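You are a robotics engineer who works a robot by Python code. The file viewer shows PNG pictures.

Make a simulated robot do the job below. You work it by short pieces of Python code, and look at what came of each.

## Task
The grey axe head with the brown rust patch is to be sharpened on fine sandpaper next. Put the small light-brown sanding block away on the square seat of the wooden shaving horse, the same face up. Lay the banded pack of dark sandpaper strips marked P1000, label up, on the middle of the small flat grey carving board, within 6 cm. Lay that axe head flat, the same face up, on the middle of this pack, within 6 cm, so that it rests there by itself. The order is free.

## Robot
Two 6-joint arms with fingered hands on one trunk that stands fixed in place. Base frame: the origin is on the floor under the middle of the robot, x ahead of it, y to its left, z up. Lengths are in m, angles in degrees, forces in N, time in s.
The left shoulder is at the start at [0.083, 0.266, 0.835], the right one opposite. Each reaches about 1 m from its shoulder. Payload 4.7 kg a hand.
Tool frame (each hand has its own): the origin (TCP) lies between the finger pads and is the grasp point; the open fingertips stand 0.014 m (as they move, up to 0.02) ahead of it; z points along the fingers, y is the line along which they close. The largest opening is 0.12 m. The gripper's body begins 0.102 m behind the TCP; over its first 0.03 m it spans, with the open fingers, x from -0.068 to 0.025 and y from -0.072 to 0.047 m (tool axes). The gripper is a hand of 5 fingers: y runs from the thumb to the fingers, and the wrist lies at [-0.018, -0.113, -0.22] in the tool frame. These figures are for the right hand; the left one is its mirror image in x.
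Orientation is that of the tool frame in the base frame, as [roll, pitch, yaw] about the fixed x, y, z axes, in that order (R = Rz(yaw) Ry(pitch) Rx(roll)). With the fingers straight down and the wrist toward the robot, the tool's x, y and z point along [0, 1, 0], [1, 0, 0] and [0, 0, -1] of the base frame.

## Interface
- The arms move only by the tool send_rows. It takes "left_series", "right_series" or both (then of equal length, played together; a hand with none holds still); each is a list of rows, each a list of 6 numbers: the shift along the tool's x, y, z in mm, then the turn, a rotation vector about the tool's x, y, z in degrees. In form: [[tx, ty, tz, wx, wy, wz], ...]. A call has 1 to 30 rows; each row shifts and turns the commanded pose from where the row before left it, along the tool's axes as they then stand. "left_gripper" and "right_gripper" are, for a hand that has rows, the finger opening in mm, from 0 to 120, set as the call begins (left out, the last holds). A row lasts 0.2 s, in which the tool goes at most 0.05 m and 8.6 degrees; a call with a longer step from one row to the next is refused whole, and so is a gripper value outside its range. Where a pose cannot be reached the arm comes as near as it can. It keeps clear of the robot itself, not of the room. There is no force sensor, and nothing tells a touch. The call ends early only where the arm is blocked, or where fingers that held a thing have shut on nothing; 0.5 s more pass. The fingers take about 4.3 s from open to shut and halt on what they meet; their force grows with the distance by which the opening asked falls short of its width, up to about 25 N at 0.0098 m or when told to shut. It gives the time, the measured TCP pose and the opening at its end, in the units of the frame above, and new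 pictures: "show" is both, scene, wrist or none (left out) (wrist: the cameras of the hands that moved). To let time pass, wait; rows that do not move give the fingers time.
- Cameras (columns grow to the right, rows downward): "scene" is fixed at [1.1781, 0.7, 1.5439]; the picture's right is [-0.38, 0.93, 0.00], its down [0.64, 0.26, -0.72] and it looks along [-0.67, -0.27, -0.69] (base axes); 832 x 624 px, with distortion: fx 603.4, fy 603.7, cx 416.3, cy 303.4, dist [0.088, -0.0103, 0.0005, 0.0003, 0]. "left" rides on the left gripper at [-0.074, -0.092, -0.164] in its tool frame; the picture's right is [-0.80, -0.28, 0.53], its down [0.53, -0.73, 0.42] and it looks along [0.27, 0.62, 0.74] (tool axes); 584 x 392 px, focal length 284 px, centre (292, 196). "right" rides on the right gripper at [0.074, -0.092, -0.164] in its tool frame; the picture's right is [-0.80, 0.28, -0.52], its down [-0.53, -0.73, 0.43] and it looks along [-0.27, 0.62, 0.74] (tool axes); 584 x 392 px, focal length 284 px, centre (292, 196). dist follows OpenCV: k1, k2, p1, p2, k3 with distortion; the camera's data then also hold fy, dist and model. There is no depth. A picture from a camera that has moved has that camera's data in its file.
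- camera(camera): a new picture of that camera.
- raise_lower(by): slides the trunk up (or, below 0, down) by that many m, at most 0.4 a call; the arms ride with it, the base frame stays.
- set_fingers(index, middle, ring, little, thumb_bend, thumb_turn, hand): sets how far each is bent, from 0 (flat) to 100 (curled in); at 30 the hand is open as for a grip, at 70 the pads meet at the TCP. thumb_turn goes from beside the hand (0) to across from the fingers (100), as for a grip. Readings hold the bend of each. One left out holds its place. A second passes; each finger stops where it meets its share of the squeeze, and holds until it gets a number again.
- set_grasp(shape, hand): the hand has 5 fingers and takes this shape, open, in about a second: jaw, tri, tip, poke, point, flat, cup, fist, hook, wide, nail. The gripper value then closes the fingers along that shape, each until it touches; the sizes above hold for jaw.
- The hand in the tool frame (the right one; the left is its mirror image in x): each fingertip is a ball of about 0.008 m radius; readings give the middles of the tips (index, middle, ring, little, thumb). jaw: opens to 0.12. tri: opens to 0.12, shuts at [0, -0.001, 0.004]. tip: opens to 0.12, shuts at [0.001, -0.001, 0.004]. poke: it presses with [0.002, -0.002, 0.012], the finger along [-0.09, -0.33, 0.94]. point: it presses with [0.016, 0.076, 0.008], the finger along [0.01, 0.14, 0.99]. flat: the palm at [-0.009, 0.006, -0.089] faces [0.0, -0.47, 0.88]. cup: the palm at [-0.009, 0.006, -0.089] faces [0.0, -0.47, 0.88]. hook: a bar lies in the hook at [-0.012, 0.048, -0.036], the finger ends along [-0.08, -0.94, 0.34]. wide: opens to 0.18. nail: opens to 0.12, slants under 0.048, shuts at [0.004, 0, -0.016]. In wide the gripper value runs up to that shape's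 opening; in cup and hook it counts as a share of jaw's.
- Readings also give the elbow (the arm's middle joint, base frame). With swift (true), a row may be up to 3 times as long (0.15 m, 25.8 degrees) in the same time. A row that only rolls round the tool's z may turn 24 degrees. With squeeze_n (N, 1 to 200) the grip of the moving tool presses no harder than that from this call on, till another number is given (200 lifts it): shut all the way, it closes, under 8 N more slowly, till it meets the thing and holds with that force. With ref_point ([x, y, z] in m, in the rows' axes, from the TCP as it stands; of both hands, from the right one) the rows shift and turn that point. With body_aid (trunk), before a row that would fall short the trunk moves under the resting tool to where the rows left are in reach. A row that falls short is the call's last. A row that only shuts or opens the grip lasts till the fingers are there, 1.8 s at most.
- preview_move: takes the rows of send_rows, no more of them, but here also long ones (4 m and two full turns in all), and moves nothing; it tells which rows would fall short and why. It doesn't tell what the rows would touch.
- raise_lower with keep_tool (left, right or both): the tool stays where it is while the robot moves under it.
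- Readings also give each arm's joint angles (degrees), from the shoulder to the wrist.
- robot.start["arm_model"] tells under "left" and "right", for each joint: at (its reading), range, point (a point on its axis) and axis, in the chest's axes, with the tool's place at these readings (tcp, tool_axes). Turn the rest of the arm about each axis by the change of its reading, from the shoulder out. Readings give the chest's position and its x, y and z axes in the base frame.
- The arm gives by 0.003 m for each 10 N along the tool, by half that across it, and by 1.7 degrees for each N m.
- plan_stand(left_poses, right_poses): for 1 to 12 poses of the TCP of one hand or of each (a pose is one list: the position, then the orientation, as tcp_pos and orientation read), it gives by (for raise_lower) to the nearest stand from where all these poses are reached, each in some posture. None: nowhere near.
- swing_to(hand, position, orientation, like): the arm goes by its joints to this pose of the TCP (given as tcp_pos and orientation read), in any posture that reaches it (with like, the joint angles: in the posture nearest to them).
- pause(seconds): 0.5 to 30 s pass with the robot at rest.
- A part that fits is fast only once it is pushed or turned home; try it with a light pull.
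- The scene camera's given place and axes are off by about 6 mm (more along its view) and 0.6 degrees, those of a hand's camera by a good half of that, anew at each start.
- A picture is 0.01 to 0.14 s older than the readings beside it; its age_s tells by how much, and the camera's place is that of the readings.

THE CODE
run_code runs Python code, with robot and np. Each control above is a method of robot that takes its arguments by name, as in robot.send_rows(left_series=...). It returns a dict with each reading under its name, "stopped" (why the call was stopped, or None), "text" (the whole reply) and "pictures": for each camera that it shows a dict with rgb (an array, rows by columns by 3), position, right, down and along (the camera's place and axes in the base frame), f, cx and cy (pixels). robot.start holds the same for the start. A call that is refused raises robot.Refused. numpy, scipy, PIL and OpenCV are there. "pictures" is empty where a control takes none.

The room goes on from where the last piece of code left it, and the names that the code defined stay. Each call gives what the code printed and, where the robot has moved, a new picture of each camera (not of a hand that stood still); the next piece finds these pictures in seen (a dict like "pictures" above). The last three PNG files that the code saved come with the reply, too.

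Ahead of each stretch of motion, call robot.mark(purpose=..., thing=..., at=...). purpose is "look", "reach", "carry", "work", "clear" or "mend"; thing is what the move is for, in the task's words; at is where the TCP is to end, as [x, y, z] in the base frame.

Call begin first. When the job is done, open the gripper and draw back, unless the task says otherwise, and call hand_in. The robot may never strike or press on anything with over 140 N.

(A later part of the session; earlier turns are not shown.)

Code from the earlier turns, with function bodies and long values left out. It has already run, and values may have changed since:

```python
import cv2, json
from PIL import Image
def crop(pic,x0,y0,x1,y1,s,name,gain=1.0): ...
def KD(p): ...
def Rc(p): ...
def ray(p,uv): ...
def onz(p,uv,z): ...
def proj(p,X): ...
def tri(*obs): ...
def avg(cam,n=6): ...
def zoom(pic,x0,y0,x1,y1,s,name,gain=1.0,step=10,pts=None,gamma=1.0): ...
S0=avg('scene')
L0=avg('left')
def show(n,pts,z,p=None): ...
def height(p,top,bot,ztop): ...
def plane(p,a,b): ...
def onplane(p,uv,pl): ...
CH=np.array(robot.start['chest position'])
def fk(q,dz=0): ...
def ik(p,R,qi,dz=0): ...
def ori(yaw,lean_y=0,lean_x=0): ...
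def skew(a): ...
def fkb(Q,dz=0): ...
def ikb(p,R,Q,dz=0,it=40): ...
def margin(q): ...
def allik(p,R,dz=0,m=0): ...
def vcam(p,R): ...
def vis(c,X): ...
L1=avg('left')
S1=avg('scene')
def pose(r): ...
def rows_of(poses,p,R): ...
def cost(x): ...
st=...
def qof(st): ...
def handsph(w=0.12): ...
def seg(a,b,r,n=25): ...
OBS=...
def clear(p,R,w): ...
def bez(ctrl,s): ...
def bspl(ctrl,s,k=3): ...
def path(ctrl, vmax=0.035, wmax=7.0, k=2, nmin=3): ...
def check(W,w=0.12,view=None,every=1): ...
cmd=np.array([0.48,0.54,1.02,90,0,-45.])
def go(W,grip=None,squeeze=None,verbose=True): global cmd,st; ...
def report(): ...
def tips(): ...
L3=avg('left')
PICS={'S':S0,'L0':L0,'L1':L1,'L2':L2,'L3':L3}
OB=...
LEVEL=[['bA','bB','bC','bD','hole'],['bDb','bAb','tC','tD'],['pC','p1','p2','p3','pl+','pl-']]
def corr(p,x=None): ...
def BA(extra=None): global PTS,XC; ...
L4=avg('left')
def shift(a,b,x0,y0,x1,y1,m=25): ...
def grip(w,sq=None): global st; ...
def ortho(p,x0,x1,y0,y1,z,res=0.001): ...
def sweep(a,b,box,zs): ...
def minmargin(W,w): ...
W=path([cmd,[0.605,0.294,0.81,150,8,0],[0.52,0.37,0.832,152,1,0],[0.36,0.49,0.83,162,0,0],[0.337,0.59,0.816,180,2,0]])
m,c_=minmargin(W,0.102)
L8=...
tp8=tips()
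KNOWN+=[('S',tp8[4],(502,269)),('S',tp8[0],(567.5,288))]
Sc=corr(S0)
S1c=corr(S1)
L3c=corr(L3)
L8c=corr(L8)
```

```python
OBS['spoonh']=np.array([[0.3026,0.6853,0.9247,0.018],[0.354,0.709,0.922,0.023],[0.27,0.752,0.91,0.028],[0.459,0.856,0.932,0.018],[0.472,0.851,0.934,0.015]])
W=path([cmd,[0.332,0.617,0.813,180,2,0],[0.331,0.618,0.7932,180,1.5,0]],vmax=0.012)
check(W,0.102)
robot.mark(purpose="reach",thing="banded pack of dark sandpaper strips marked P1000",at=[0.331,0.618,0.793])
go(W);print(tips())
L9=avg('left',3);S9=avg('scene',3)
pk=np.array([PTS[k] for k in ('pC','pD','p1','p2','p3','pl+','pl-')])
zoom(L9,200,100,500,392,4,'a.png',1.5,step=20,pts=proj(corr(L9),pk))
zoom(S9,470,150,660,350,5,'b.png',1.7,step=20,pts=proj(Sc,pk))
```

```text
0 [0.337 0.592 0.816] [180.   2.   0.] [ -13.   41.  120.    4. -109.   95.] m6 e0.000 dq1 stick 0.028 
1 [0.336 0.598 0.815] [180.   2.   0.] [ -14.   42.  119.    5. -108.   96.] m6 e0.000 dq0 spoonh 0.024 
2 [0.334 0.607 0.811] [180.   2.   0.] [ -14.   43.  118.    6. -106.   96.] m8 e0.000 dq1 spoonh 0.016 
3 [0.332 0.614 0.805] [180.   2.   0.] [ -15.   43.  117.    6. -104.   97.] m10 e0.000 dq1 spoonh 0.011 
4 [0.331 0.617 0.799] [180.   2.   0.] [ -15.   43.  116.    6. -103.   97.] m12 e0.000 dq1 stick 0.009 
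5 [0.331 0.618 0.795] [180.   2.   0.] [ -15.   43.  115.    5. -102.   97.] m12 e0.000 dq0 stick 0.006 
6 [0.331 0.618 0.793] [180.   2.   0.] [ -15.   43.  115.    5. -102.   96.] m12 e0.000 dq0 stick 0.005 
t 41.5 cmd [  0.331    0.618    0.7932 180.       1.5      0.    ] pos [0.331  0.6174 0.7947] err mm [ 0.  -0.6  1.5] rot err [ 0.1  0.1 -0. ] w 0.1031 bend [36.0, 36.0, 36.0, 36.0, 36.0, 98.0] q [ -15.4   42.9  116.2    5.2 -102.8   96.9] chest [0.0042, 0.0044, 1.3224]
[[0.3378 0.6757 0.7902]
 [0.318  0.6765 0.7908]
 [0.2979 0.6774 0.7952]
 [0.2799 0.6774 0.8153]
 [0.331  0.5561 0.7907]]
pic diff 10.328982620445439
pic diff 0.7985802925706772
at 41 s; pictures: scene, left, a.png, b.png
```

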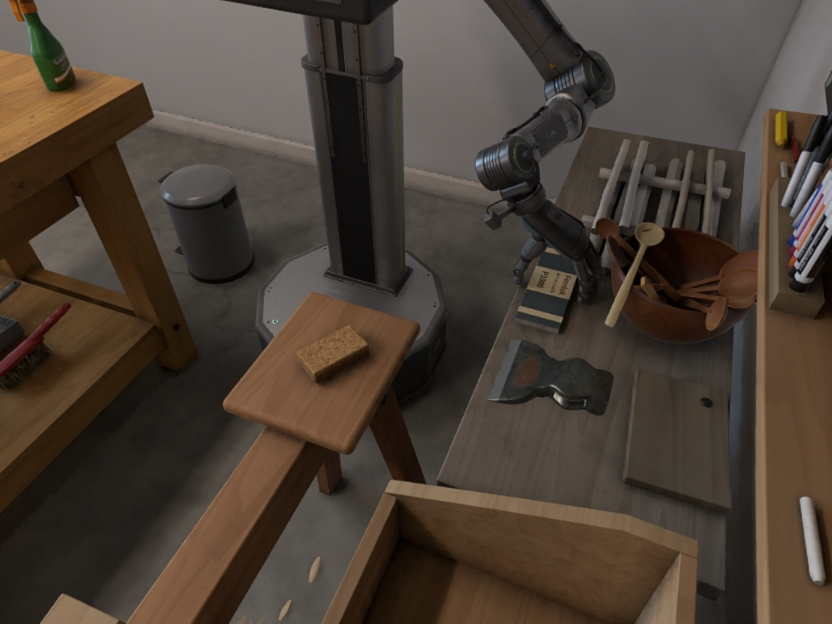

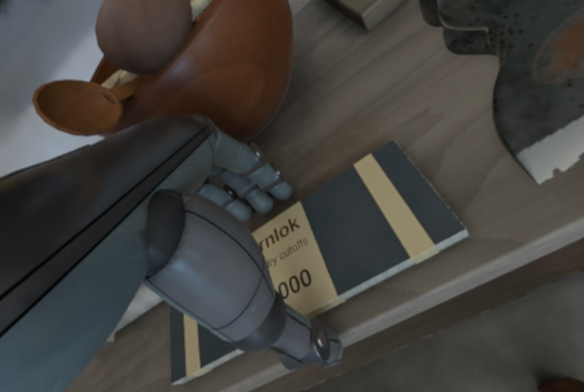

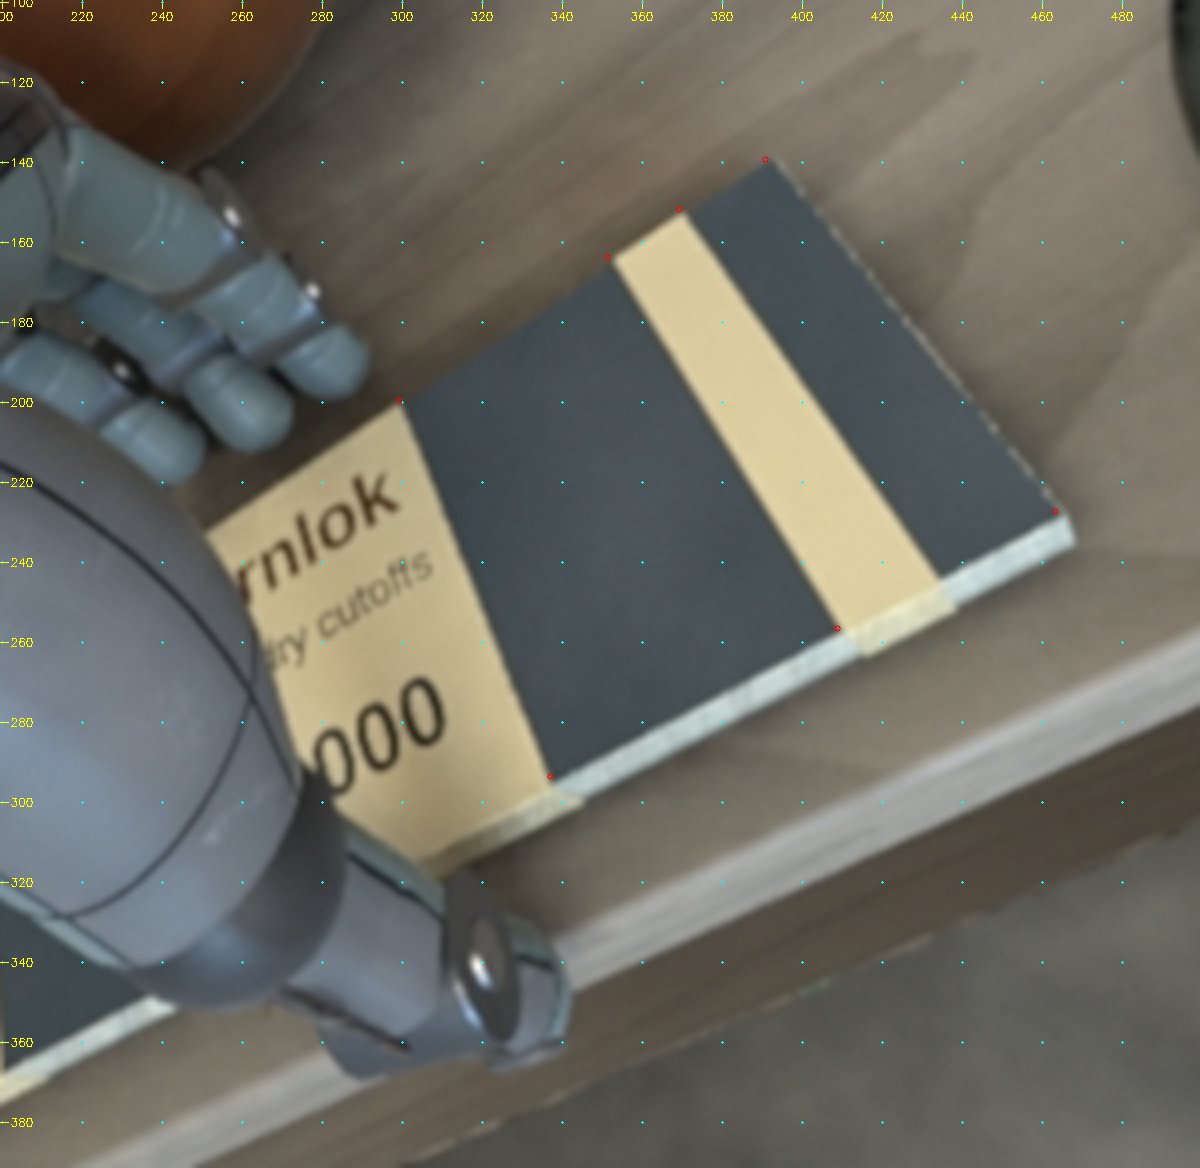

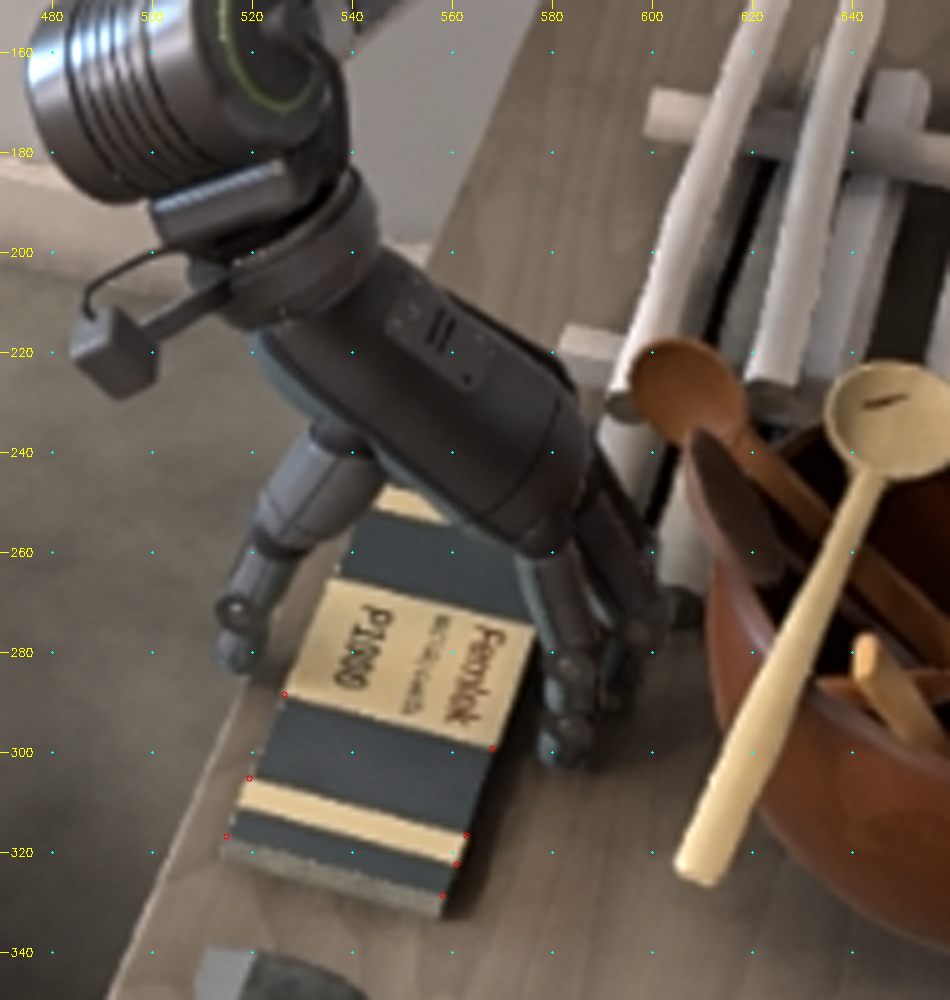

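```python
W=np.array([cmd+[0,0.0003,-0.0014,0,0,0],cmd+[0,0.0006,-0.0028,0,0,0]])
go(W,grip=86,squeeze=14);t_=tips();print(t_,np.array(st['left_fingertips']))
if max(t_[[0,1,4],2])<0.7892:
    grip(0,14)
    L10=avg('left',4);S10=avg('scene',3);p10,R10=pose(st)
    zoom(L10,200,100,500,392,4,'a.png',1.5,step=20,pts=proj(corr(L10),pk))
    zoom(S10,470,150,660,350,5,'b.png',1.7,step=20,pts=proj(Sc,pk))
```

```text
t 42.5 cmd [  0.331    0.6186   0.7904 180.       1.5      0.    ] pos [0.3306 0.6192 0.7941] err mm [-0.4  0.6  3.7] rot err [ 0.4   0.   -0.01] w 0.0907 bend [39.0, 39.0, 41.0, 42.0, 41.0, 99.0] q [ -15.5   42.5  116.     4.4 -102.5   96.6] chest [0.003, 0.0018, 1.3212]
[[0.3377 0.6734 0.7888]
 [0.3173 0.6744 0.7914]
 [0.2968 0.672  0.7945]
 [0.2807 0.6722 0.8116]
 [0.3303 0.5652 0.7898]] [[-0.0072  0.0542  0.0055]
 [ 0.0132  0.0552  0.0034]
 [ 0.0338  0.0528  0.0009]
 [ 0.0503  0.0531 -0.0158]
 [ 0.0002 -0.054   0.0039]]
at 42 s; pictures: scene, left
```

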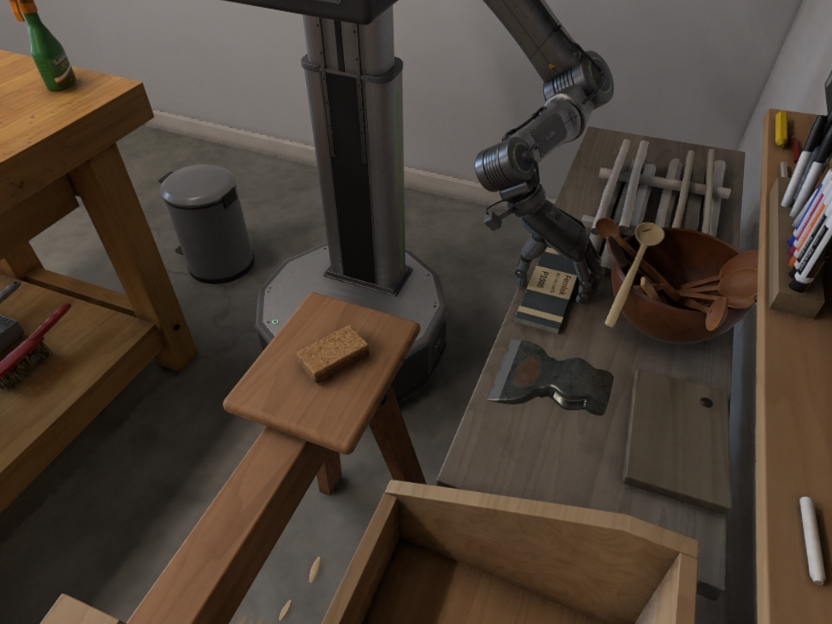

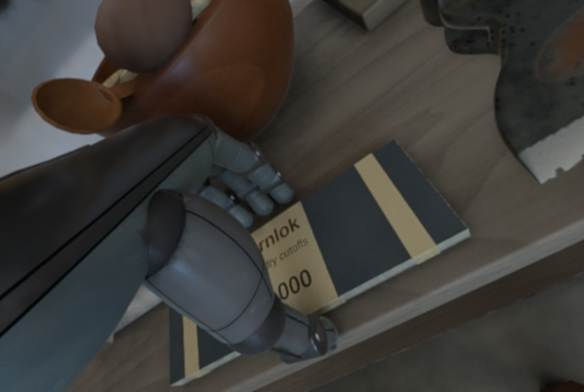

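```python
c1=cmd+[0,0,0.0024,0,0,0]
go(np.array([c1]*7),grip=0,squeeze=14);print(tips(),np.array(st['left_fingertips']))
L10=avg('left',4);S10=avg('scene',3);p10,R10=pose(st)
zoom(L10,200,100,500,392,4,'a.png',1.5,step=20,pts=proj(corr(L10),pk))
zoom(S10,470,150,660,350,5,'b.png',1.7,step=20,pts=proj(Sc,pk))
```

```text
t 44.0 cmd [  0.331    0.6186   0.7928 180.       1.5      0.    ] pos [0.3312 0.6182 0.7939] err mm [ 0.2 -0.4  1.1] rot err [-0.2   0.2   0.11] w 0.0718 bend [45.0, 45.0, 45.0, 49.0, 47.0, 99.0] q [ -15.5   43.   116.1    5.4 -102.6   97. ] chest [0.0052, 0.0038, 1.3218]
[[0.3382 0.665  0.7897]
 [0.3173 0.6647 0.7899]
 [0.2981 0.6639 0.7942]
 [0.2798 0.6612 0.8099]
 [0.3323 0.5756 0.7903]] [[-0.0072  0.0468  0.0038]
 [ 0.0137  0.0465  0.0042]
 [ 0.033   0.0458  0.0005]
 [ 0.0518  0.043  -0.0146]
 [-0.0011 -0.0426  0.0037]]
pic diff 2.4965010833100365
pic diff 0.7979029267340565
at 44 s; pictures: scene, left, a.png, b.png
```

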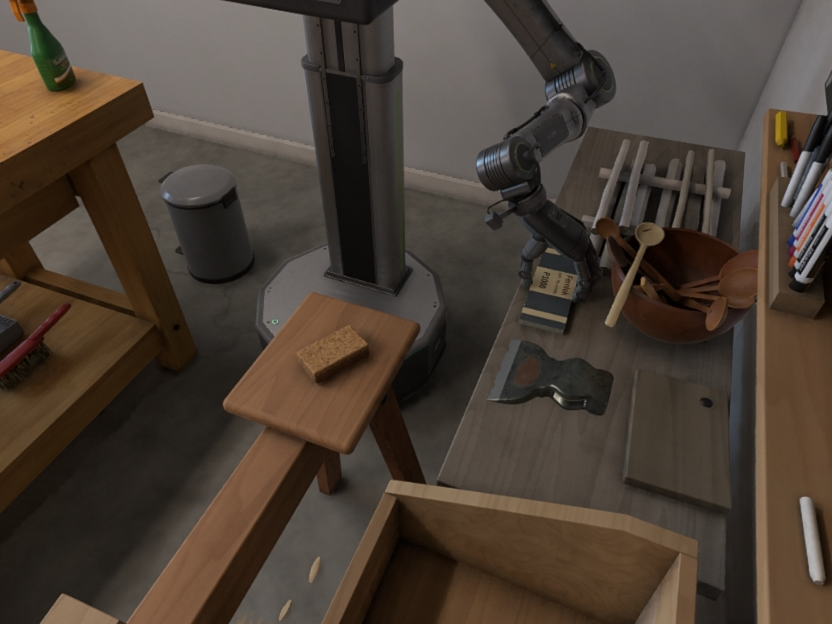

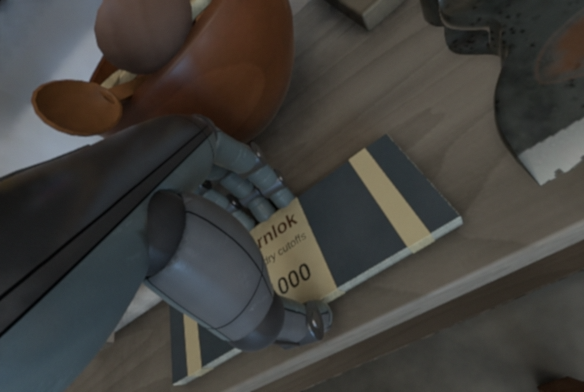

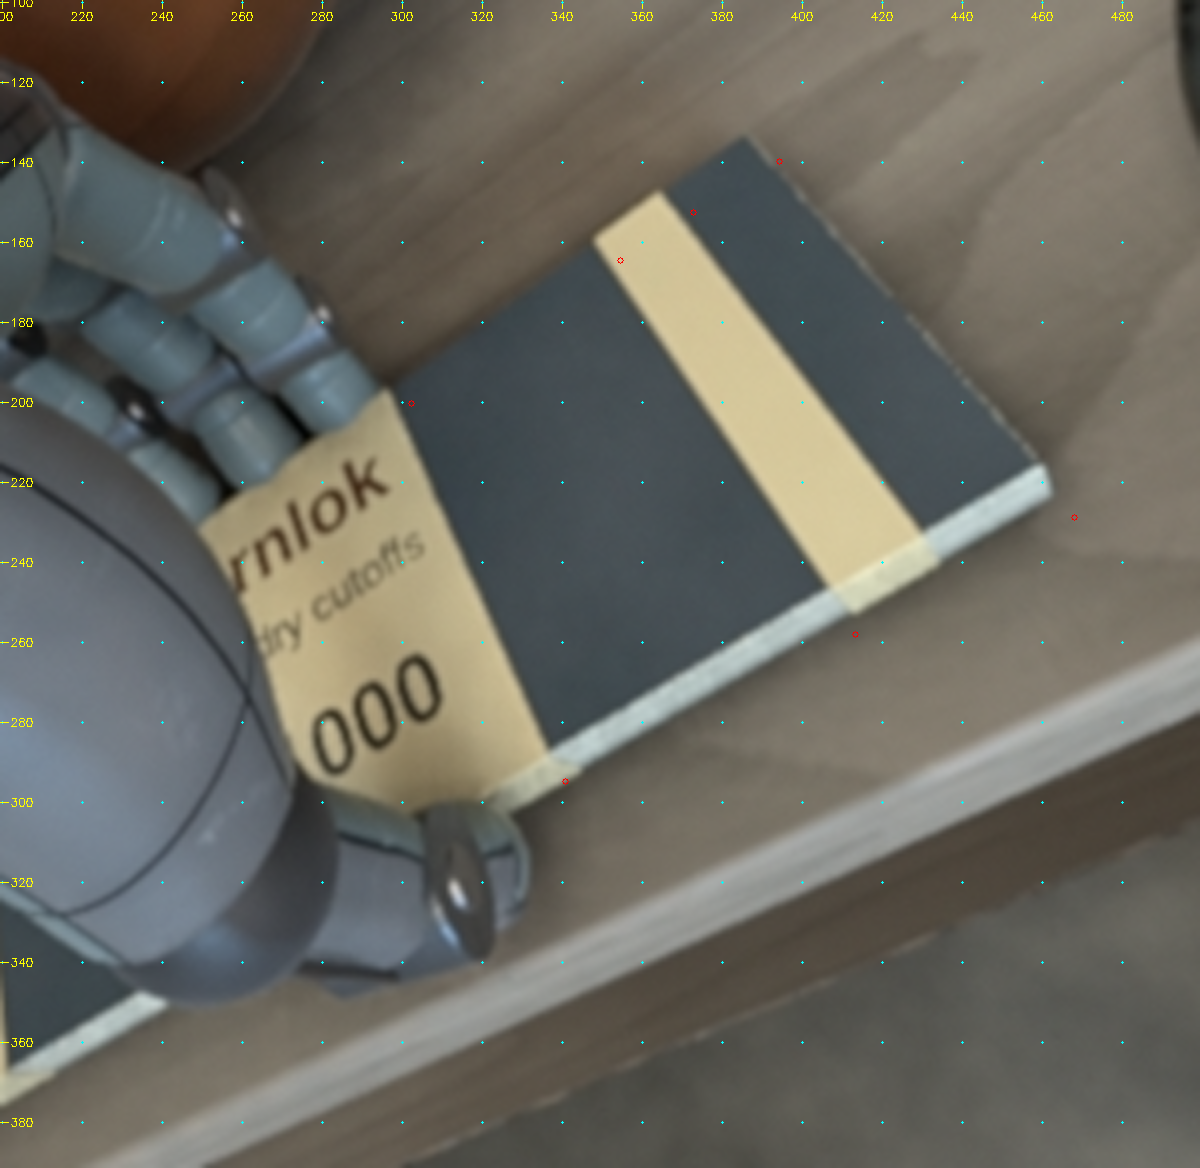

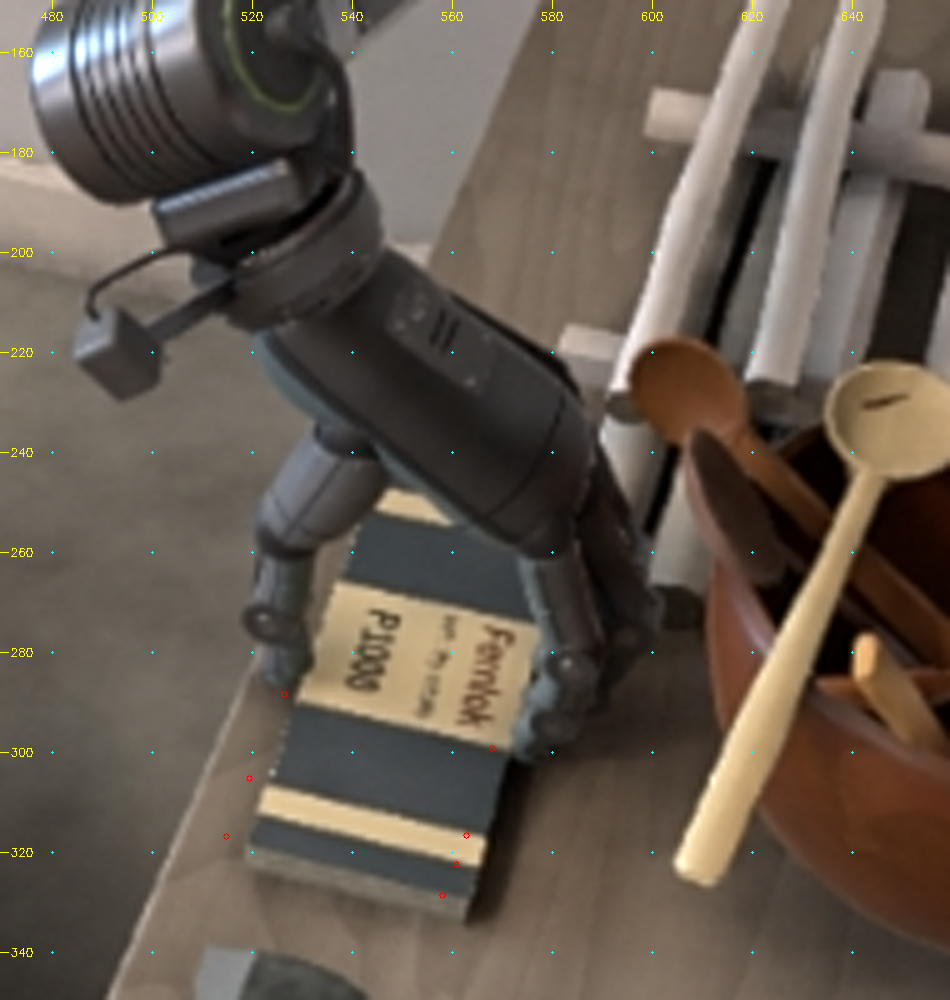

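```python
robot.mark(purpose="carry",thing="banded pack of dark sandpaper strips marked P1000",at=[0.586,0.854,0.812])
W=path([cmd,[0.331,0.615,0.81,180,1.5,0],[0.342,0.603,0.828,178,1.5,0]],vmax=0.014)
check(W,0.075)
go(W)
L11=avg('left',4);S11=avg('scene',3);print(tips())
im=np.concatenate([p['rgb'][110:392,150:480] for p in (L10,L11)],1)
zoom(im,0,0,660,282,2,'a.png',1.5,step=30)
zoom(S11,470,150,660,350,5,'b.png',1.7,step=20)
```

```text
0 [0.331 0.618 0.795] [180.   2.   0.] [ -15.   43.  115.    5. -102.   97.] m12 e0.000 dq0 stick 0.006 
1 [0.332 0.616 0.803] [180.   2.   0.] [ -15.   43.  117.    6. -103.   97.] m11 e0.000 dq1 spoonh 0.01 
2 [0.335 0.611 0.815] [179.   2.   0.] [ -14.   44.  118.    7. -105.   97.] m9 e0.000 dq1 spoonh 0.011 
3 [0.339 0.607 0.822] [179.   2.   0.] [ -14.   44.  119.    7. -107.   96.] m8 e0.000 dq1 spoonh 0.014 
4 [0.341 0.604 0.827] [178.   2.   0.] [ -14.   44.  120.    7. -107.   96.] m7 e0.000 dq0 spoonh 0.017 
5 [0.342 0.603 0.828] [178.   2.   0.] [ -13.   44.  120.    7. -107.   96.] m7 e0.000 dq0 spoonh 0.018 
t 45.6 cmd [  0.342   0.603   0.828 178.      1.5     0.   ] pos [0.3428 0.6029 0.8275] err mm [ 0.8 -0.1 -0.5] rot err [-0.2   0.11  0.21] w 0.0714 bend [45.0, 45.0, 45.0, 49.0, 47.0, 100.0] q [ -13.7   44.6  121.3    7.3 -108.1   96.4] chest [0.0054, 0.0042, 1.3218]
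pic diff 3.3721752399589975
pic diff 0.8012184880424064
[[0.3507 0.6487 0.8235]
 [0.3305 0.6498 0.8235]
 [0.3112 0.6497 0.8278]
 [0.2928 0.6475 0.8434]
 [0.3419 0.5601 0.8237]]
at 46 s; pictures: scene, left, a.png, b.png
```

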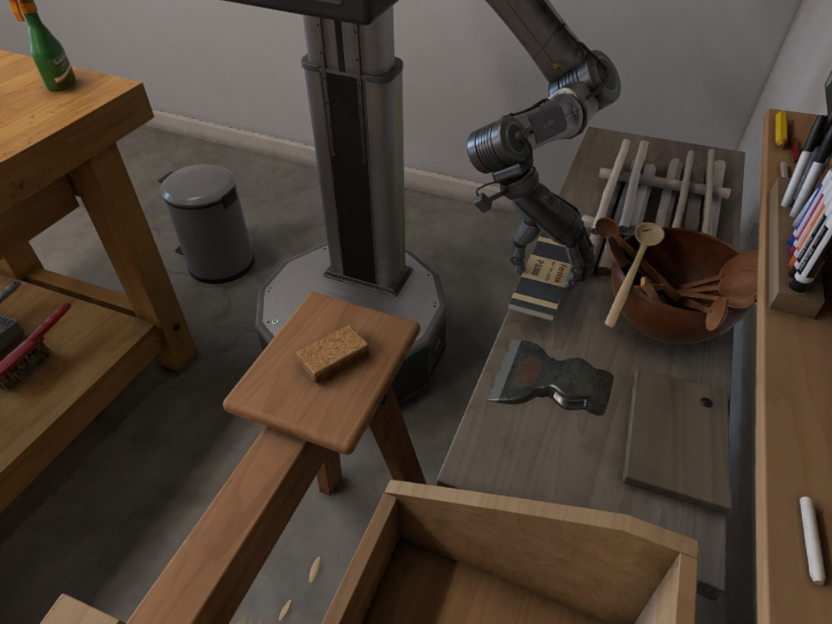

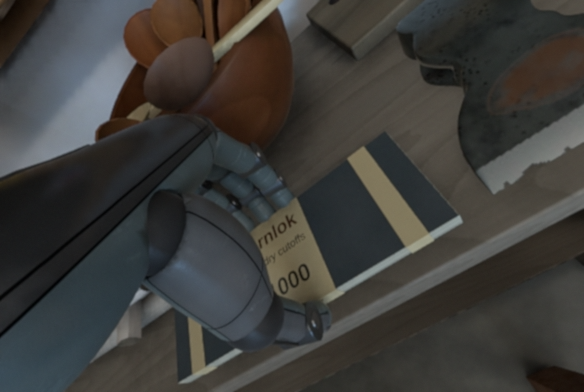

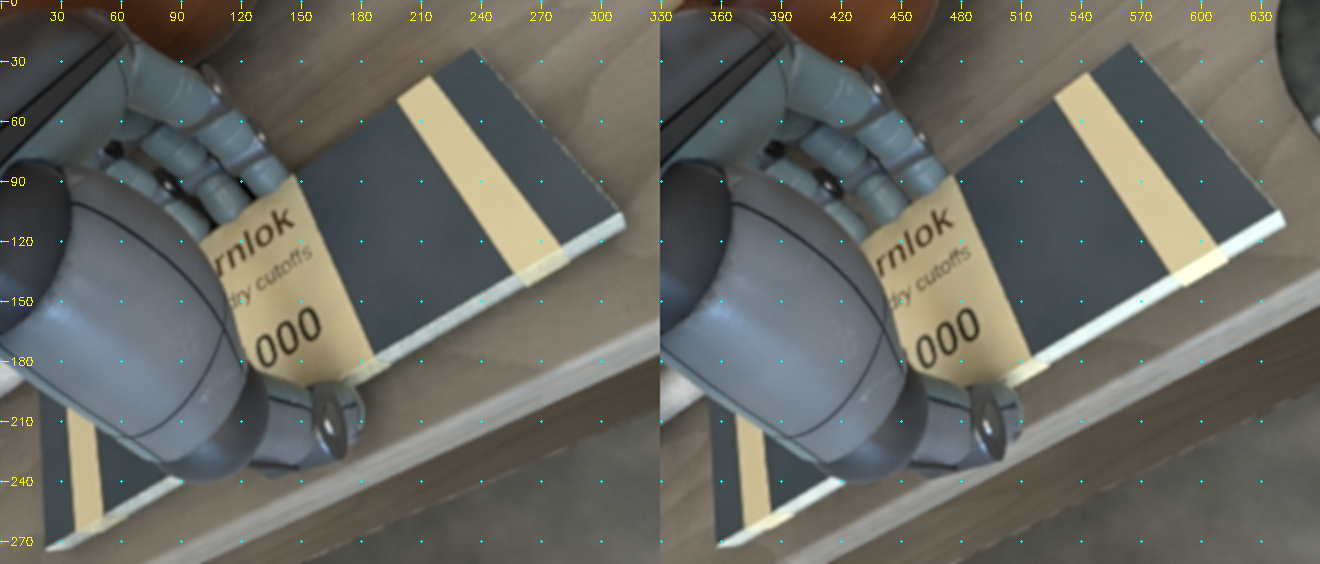

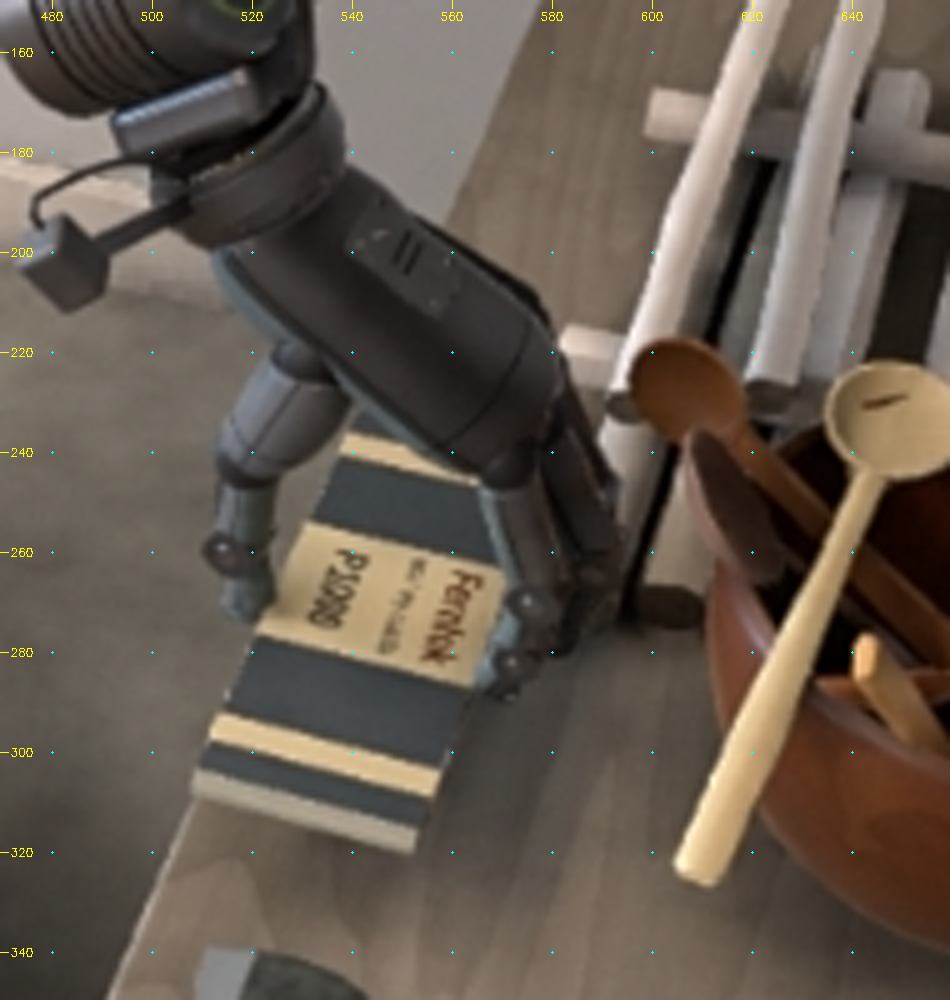

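```python
print('poll',tri((Sc,(612,374)),(L3c,(336,251))),tri((Sc,(607,403)),(L3c,(372,227))))
W=path([cmd,[0.38,0.59,0.852,171,0.5,0],[0.52,0.59,0.858,168,0.5,0],[0.625,0.63,0.86,175,0.5,0],[0.628,0.76,0.86,180,0.5,0],[0.60,0.845,0.853,181,0.5,0],[0.587,0.854,0.83,181,0.5,0]],vmax=0.028)
check(W,0.075); m,c_=minmargin(W[1:],0.075);print(m,c_)
if m>3.5 and c_>0.017:
    go(W)
    L12=avg('left',5);S12=avg('scene',3);print(tips())
    zoom(L12,150,80,500,392,3,'a.png',1.6,step=20)
    zoom(S12,580,300,780,530,5,'b.png',1.7,step=20)
```

```text
poll (array([0.5086, 0.7522, 0.8056]), [0.0002, 0.0002]) (array([0.5713, 0.7525, 0.8064]), [0.0032, 0.0032])
0 [0.347 0.602 0.831] [177.   1.   0.] [ -13.   44.  120.    7. -107.   95.] m7 e0.000 dq1 spoonh 0.018 
1 [0.361 0.598 0.838] [175.   1.   0.] [ -11.   44.  121.    7. -108.   93.] m7 e0.000 dq2 spoonh 0.016 
2 [0.386 0.593 0.846] [173.   1.   0.] [  -8.   44.  120.    7. -108.   90.] m7 e0.000 dq3 spoonh 0.026 
3 [0.413 0.591 0.852] [171.   1.   0.] [  -5.   43.  118.    6. -108.   87.] m7 e0.000 dq3 spoonh 0.027 
4 [0.44  0.59  0.854] [170.   1.   0.] [  -1.   42.  115.    5. -108.   84.] m7 e0.000 dq3 spoonh 0.039 
5 [0.468 0.59  0.856] [169.   0.   0.] [   2.   40.  111.    4. -107.   82.] m7 e0.000 dq3 spoonh 0.058 
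6 [0.495 0.592 0.857] [169.   0.   0.] [   6.   39.  107.    3. -106.   80.] m8 e0.000 dq4 spoon 0.058 
7 [0.522 0.596 0.858] [169.   0.   0.] [   9.   38.  103.    2. -105.   78.] m9 e0.000 dq4 spoon 0.051 
8 [0.549 0.602 0.858] [170.   0.   0.] [  13.   38.   97.    1. -104.   78.] m10 e0.000 dq5 spoon 0.043 
9 [0.574 0.611 0.859] [172.   0.   0.] [  17.   37.   92.   -0. -103.   77.] m12 e0.000 dq5 spoon 0.041 
10 [0.598 0.625 0.859] [173.   0.   0.] [  20.   37.   85.   -1. -101.   78.] m14 e0.000 dq6 spoon 0.044 
11 [0.615 0.646 0.86 ] [175.   0.   0.] [ 23.  38.  79.  -0. -98.  78.] m16 e0.000 dq6 spoon 0.047 
12 [0.624 0.672 0.86 ] [176.   0.   0.] [ 25.  39.  73.   1. -95.  78.] m19 e0.000 dq5 spoon 0.051 
13 [0.627 0.699 0.86 ] [178.   0.   0.] [ 27.  41.  68.   2. -92.  77.] m22 e0.000 dq4 spoon 0.058 
14 [0.626 0.726 0.86 ] [179.   0.   0.] [ 28.  43.  63.   3. -89.  77.] m25 e0.000 dq4 spoon 0.066 
15 [0.624 0.753 0.859] [179.   0.   0.] [ 29.  44.  58.   4. -86.  76.] m29 e0.000 dq5 spoon 0.076 
16 [0.62  0.78  0.858] [180.   0.   0.] [ 30.  46.  53.   5. -82.  75.] m32 e0.000 dq5 ledge 0.064 
17 [0.613 0.807 0.856] [181.   0.   0.] [ 31.  47.  48.   6. -78.  74.] m36 e0.000 dq4 ledge 0.044 
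18 [0.603 0.831 0.85 ] [181.   0.   0.] [ 32.  48.  43.   7. -74.  72.] m40 e0.000 dq5 ledge 0.034 
19 [0.594 0.846 0.841] [181.   0.   0.] [ 32.  49.  39.   8. -71.  71.] m36 e0.000 dq4 ledge 0.033 
20 [0.589 0.853 0.833] [181.   0.   0.] [ 32.  49.  37.   8. -69.  71.] m34 e0.000 dq2 spoonh 0.035 
21 [0.587 0.854 0.83 ] [181.   0.   0.] [ 32.  49.  36.   8. -68.  71.] m34 e0.000 dq0 spoonh 0.033 
7.284510426711506 0.0157119180531097
at 46 s; pictures: none, as the robot has not moved
```

```python
W=path([cmd,[0.375,0.582,0.852,171,0.5,0],[0.52,0.59,0.858,168,0.5,0],[0.625,0.63,0.86,175,0.5,0],[0.628,0.76,0.858,180,0.5,0],[0.60,0.845,0.85,181,0.5,0],[0.587,0.854,0.828,181,0.5,0]],vmax=0.028)
m,c_=minmargin(W[1:],0.075);print(m,c_)
if m>3.5 and c_>0.017:
    go(W)
    L12=avg('left',5);S12=avg('scene',3);print(tips())
    zoom(L12,150,80,500,392,3,'a.png',1.6,step=20)
    zoom(S12,580,300,780,530,5,'b.png',1.7,step=20)
```

```text
6.622447038665314 0.017487147285164786
t 51.2 cmd [  0.587   0.854   0.828 181.      0.5     0.   ] pos [0.5853 0.8554 0.8278] err mm [-1.7  1.4 -0.2] rot err [-0.2  0.2  0.1] w 0.0715 bend [44.0, 44.0, 45.0, 49.0, 48.0, 100.0] q [ 30.4  49.4  40.1   8.6 -70.2  71.7] chest [0.0062, 0.0046, 1.3217]
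pic diff 4.189899589972976
pic diff 0.8005802874342538
[[0.5915 0.9025 0.8227]
 [0.572  0.9017 0.8227]
 [0.5514 0.9006 0.8275]
 [0.5329 0.8975 0.8429]
 [0.5866 0.8126 0.824 ]]
at 51 s; pictures: scene, left, a.png, b.png
```

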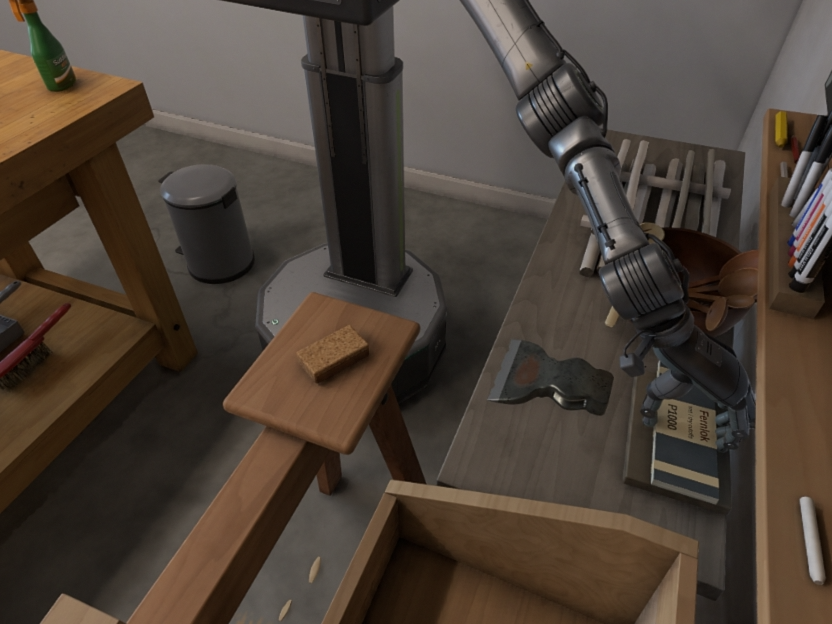

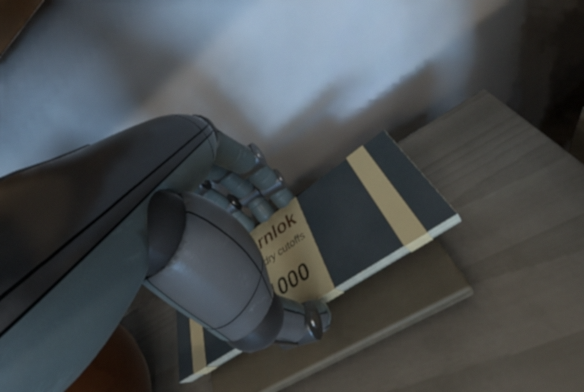

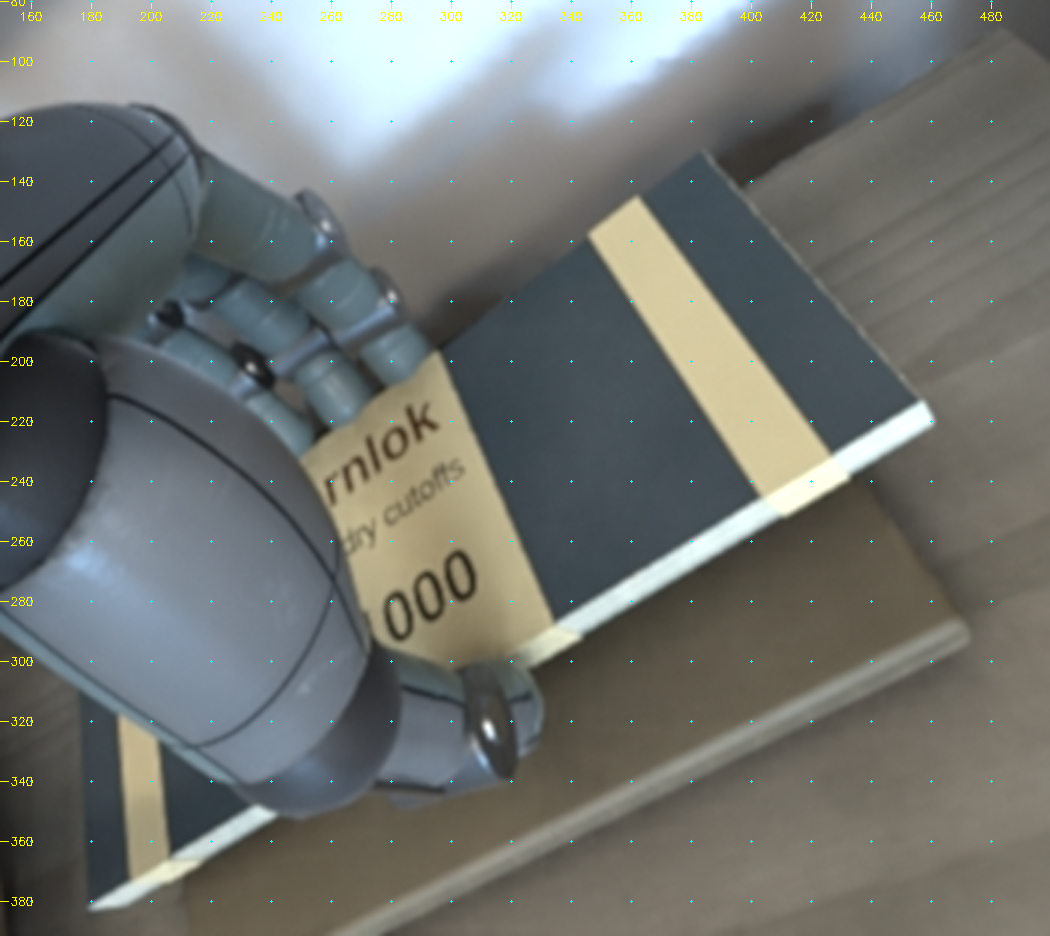

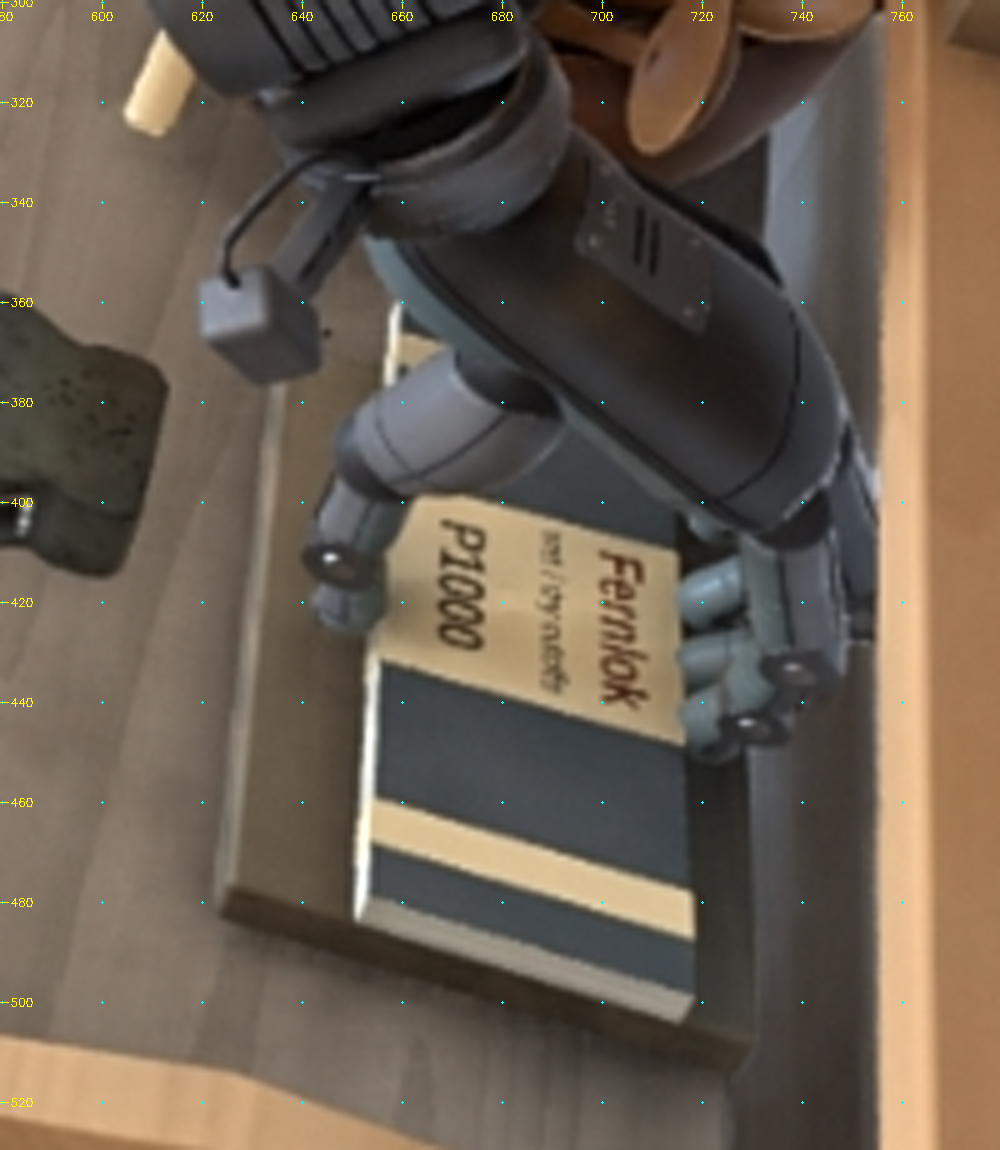

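```python
L12c=corr(L12)
for a,b in [((718.7,498.5),(384,130)),((653,478),(457.5,213)),((717,449),(296,196.5)),((655.5,431.3),(334.5,287))]: print(tri((Sc,a),(L12c,b)))
W=path([cmd,[0.587,0.853,0.8125,181,0.5,0]],vmax=0.008,k=1)
go(W);print(tips())
L13=avg('left',5);S13=avg('scene',3)
print('label z',sweep(corr(S13),corr(L13),(0.585,0.675,0.83,0.885),np.arange(0.80,0.825,0.0005)))
```

```text
(array([0.6819, 0.901 , 0.831 ]), [0.0004, 0.0004])
(array([0.6855, 0.8249, 0.8324]), [0.0008, 0.0008])
(array([0.6027, 0.8984, 0.8249]), [0.0007, 0.0007])
(array([0.6057, 0.8219, 0.8252]), [0.001, 0.001])
t 52.3 cmd [  0.587    0.853    0.8125 181.       0.5      0.    ] pos [0.5857 0.8537 0.8134] err mm [-1.3  0.7  0.9] rot err [-0.01  0.4  -0.  ] w 0.0715 bend [45.0, 45.0, 45.0, 49.0, 48.0, 100.0] q [ 31.2  48.4  37.1   7.5 -67.7  71.9] chest [0.0062, 0.0042, 1.3218]
[[0.592  0.9008 0.8085]
 [0.5721 0.9001 0.81  ]
 [0.5521 0.8987 0.8136]
 [0.5334 0.8958 0.8288]
 [0.5869 0.8109 0.8095]]
pic diff 1.5396704058335664
pic diff 0.7995054908366206
label z (np.float64(0.8075), np.float64(0.94))
at 52 s; pictures: scene, left
```

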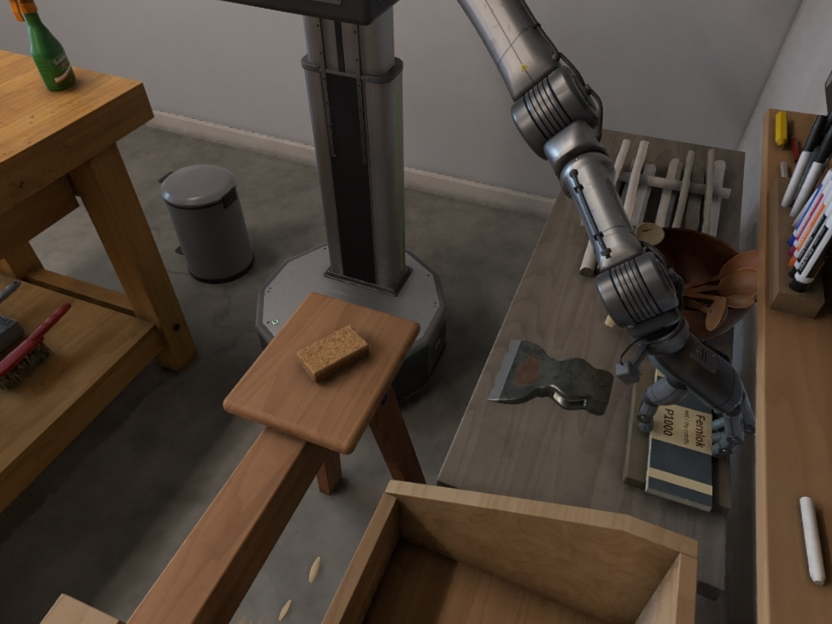

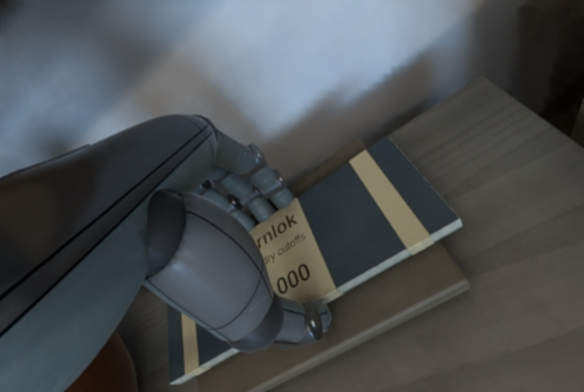

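```python
robot.mark(purpose="clear",thing="banded pack of dark sandpaper strips marked P1000",at=[0.60,0.84,0.85])
grip(100)
S14=avg('scene',6);L14=avg('left',4);S14c=corr(S14)
ims=[]
for p in (S14c,L3c,corr(L11)):
    o=np.clip(ortho(p,0.46,0.625,0.575,0.77,0.808,0.0004)*2.2,0,255).astype(np.uint8).copy()
    for x in np.arange(0.46,0.625,0.01):
        cv2.putText(o,'%d'%round(x*1000),(0,int((x-0.46)/0.0004)+4),0,0.35,(255,255,0),1)
        for y in np.arange(0.58,0.77,0.01): cv2.circle(o,(int((y-0.575)/0.0004),int((x-0.46)/0.0004)),1,(0,255,255),-1)
    for y in np.arange(0.60,0.77,0.02): cv2.putText(o,'%d'%round(y*1000),(int((y-0.575)/0.0004)-10,12),0,0.35,(255,255,0),1)
    ims.append(o)
Image.fromarray(np.concatenate(ims,1)).save('a.png')
zoom(L11,385,0,584,200,5,'b.png',2.8,gamma=0.8)
zoom(S14,525,345,620,422,11,'c.png',2.2,gamma=0.8)
```

```text
None
t 54.1 cmd [  0.587    0.853    0.8125 181.       0.5      0.    ] pos [0.5865 0.8546 0.8124] err mm [-0.5  1.6 -0.1] rot err [-0.1  0.2  0.1] w 0.1034 bend [36.0, 32.0, 36.0, 38.0, 37.0, 98.0] q [ 31.4  48.3  36.6   7.4 -67.3  71.9] chest [0.006, 0.0042, 1.3217]
[[0.5919 0.9141 0.8071]
 [0.5724 0.9193 0.8071]
 [0.5527 0.9125 0.8117]
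 [0.5349 0.9121 0.83  ]
 [0.5872 0.7948 0.8074]]
pic diff 0.7981661684335963
pic diff 3.784740180318703
at 54 s; pictures: scene, left, a.png, b.png, c.png
```

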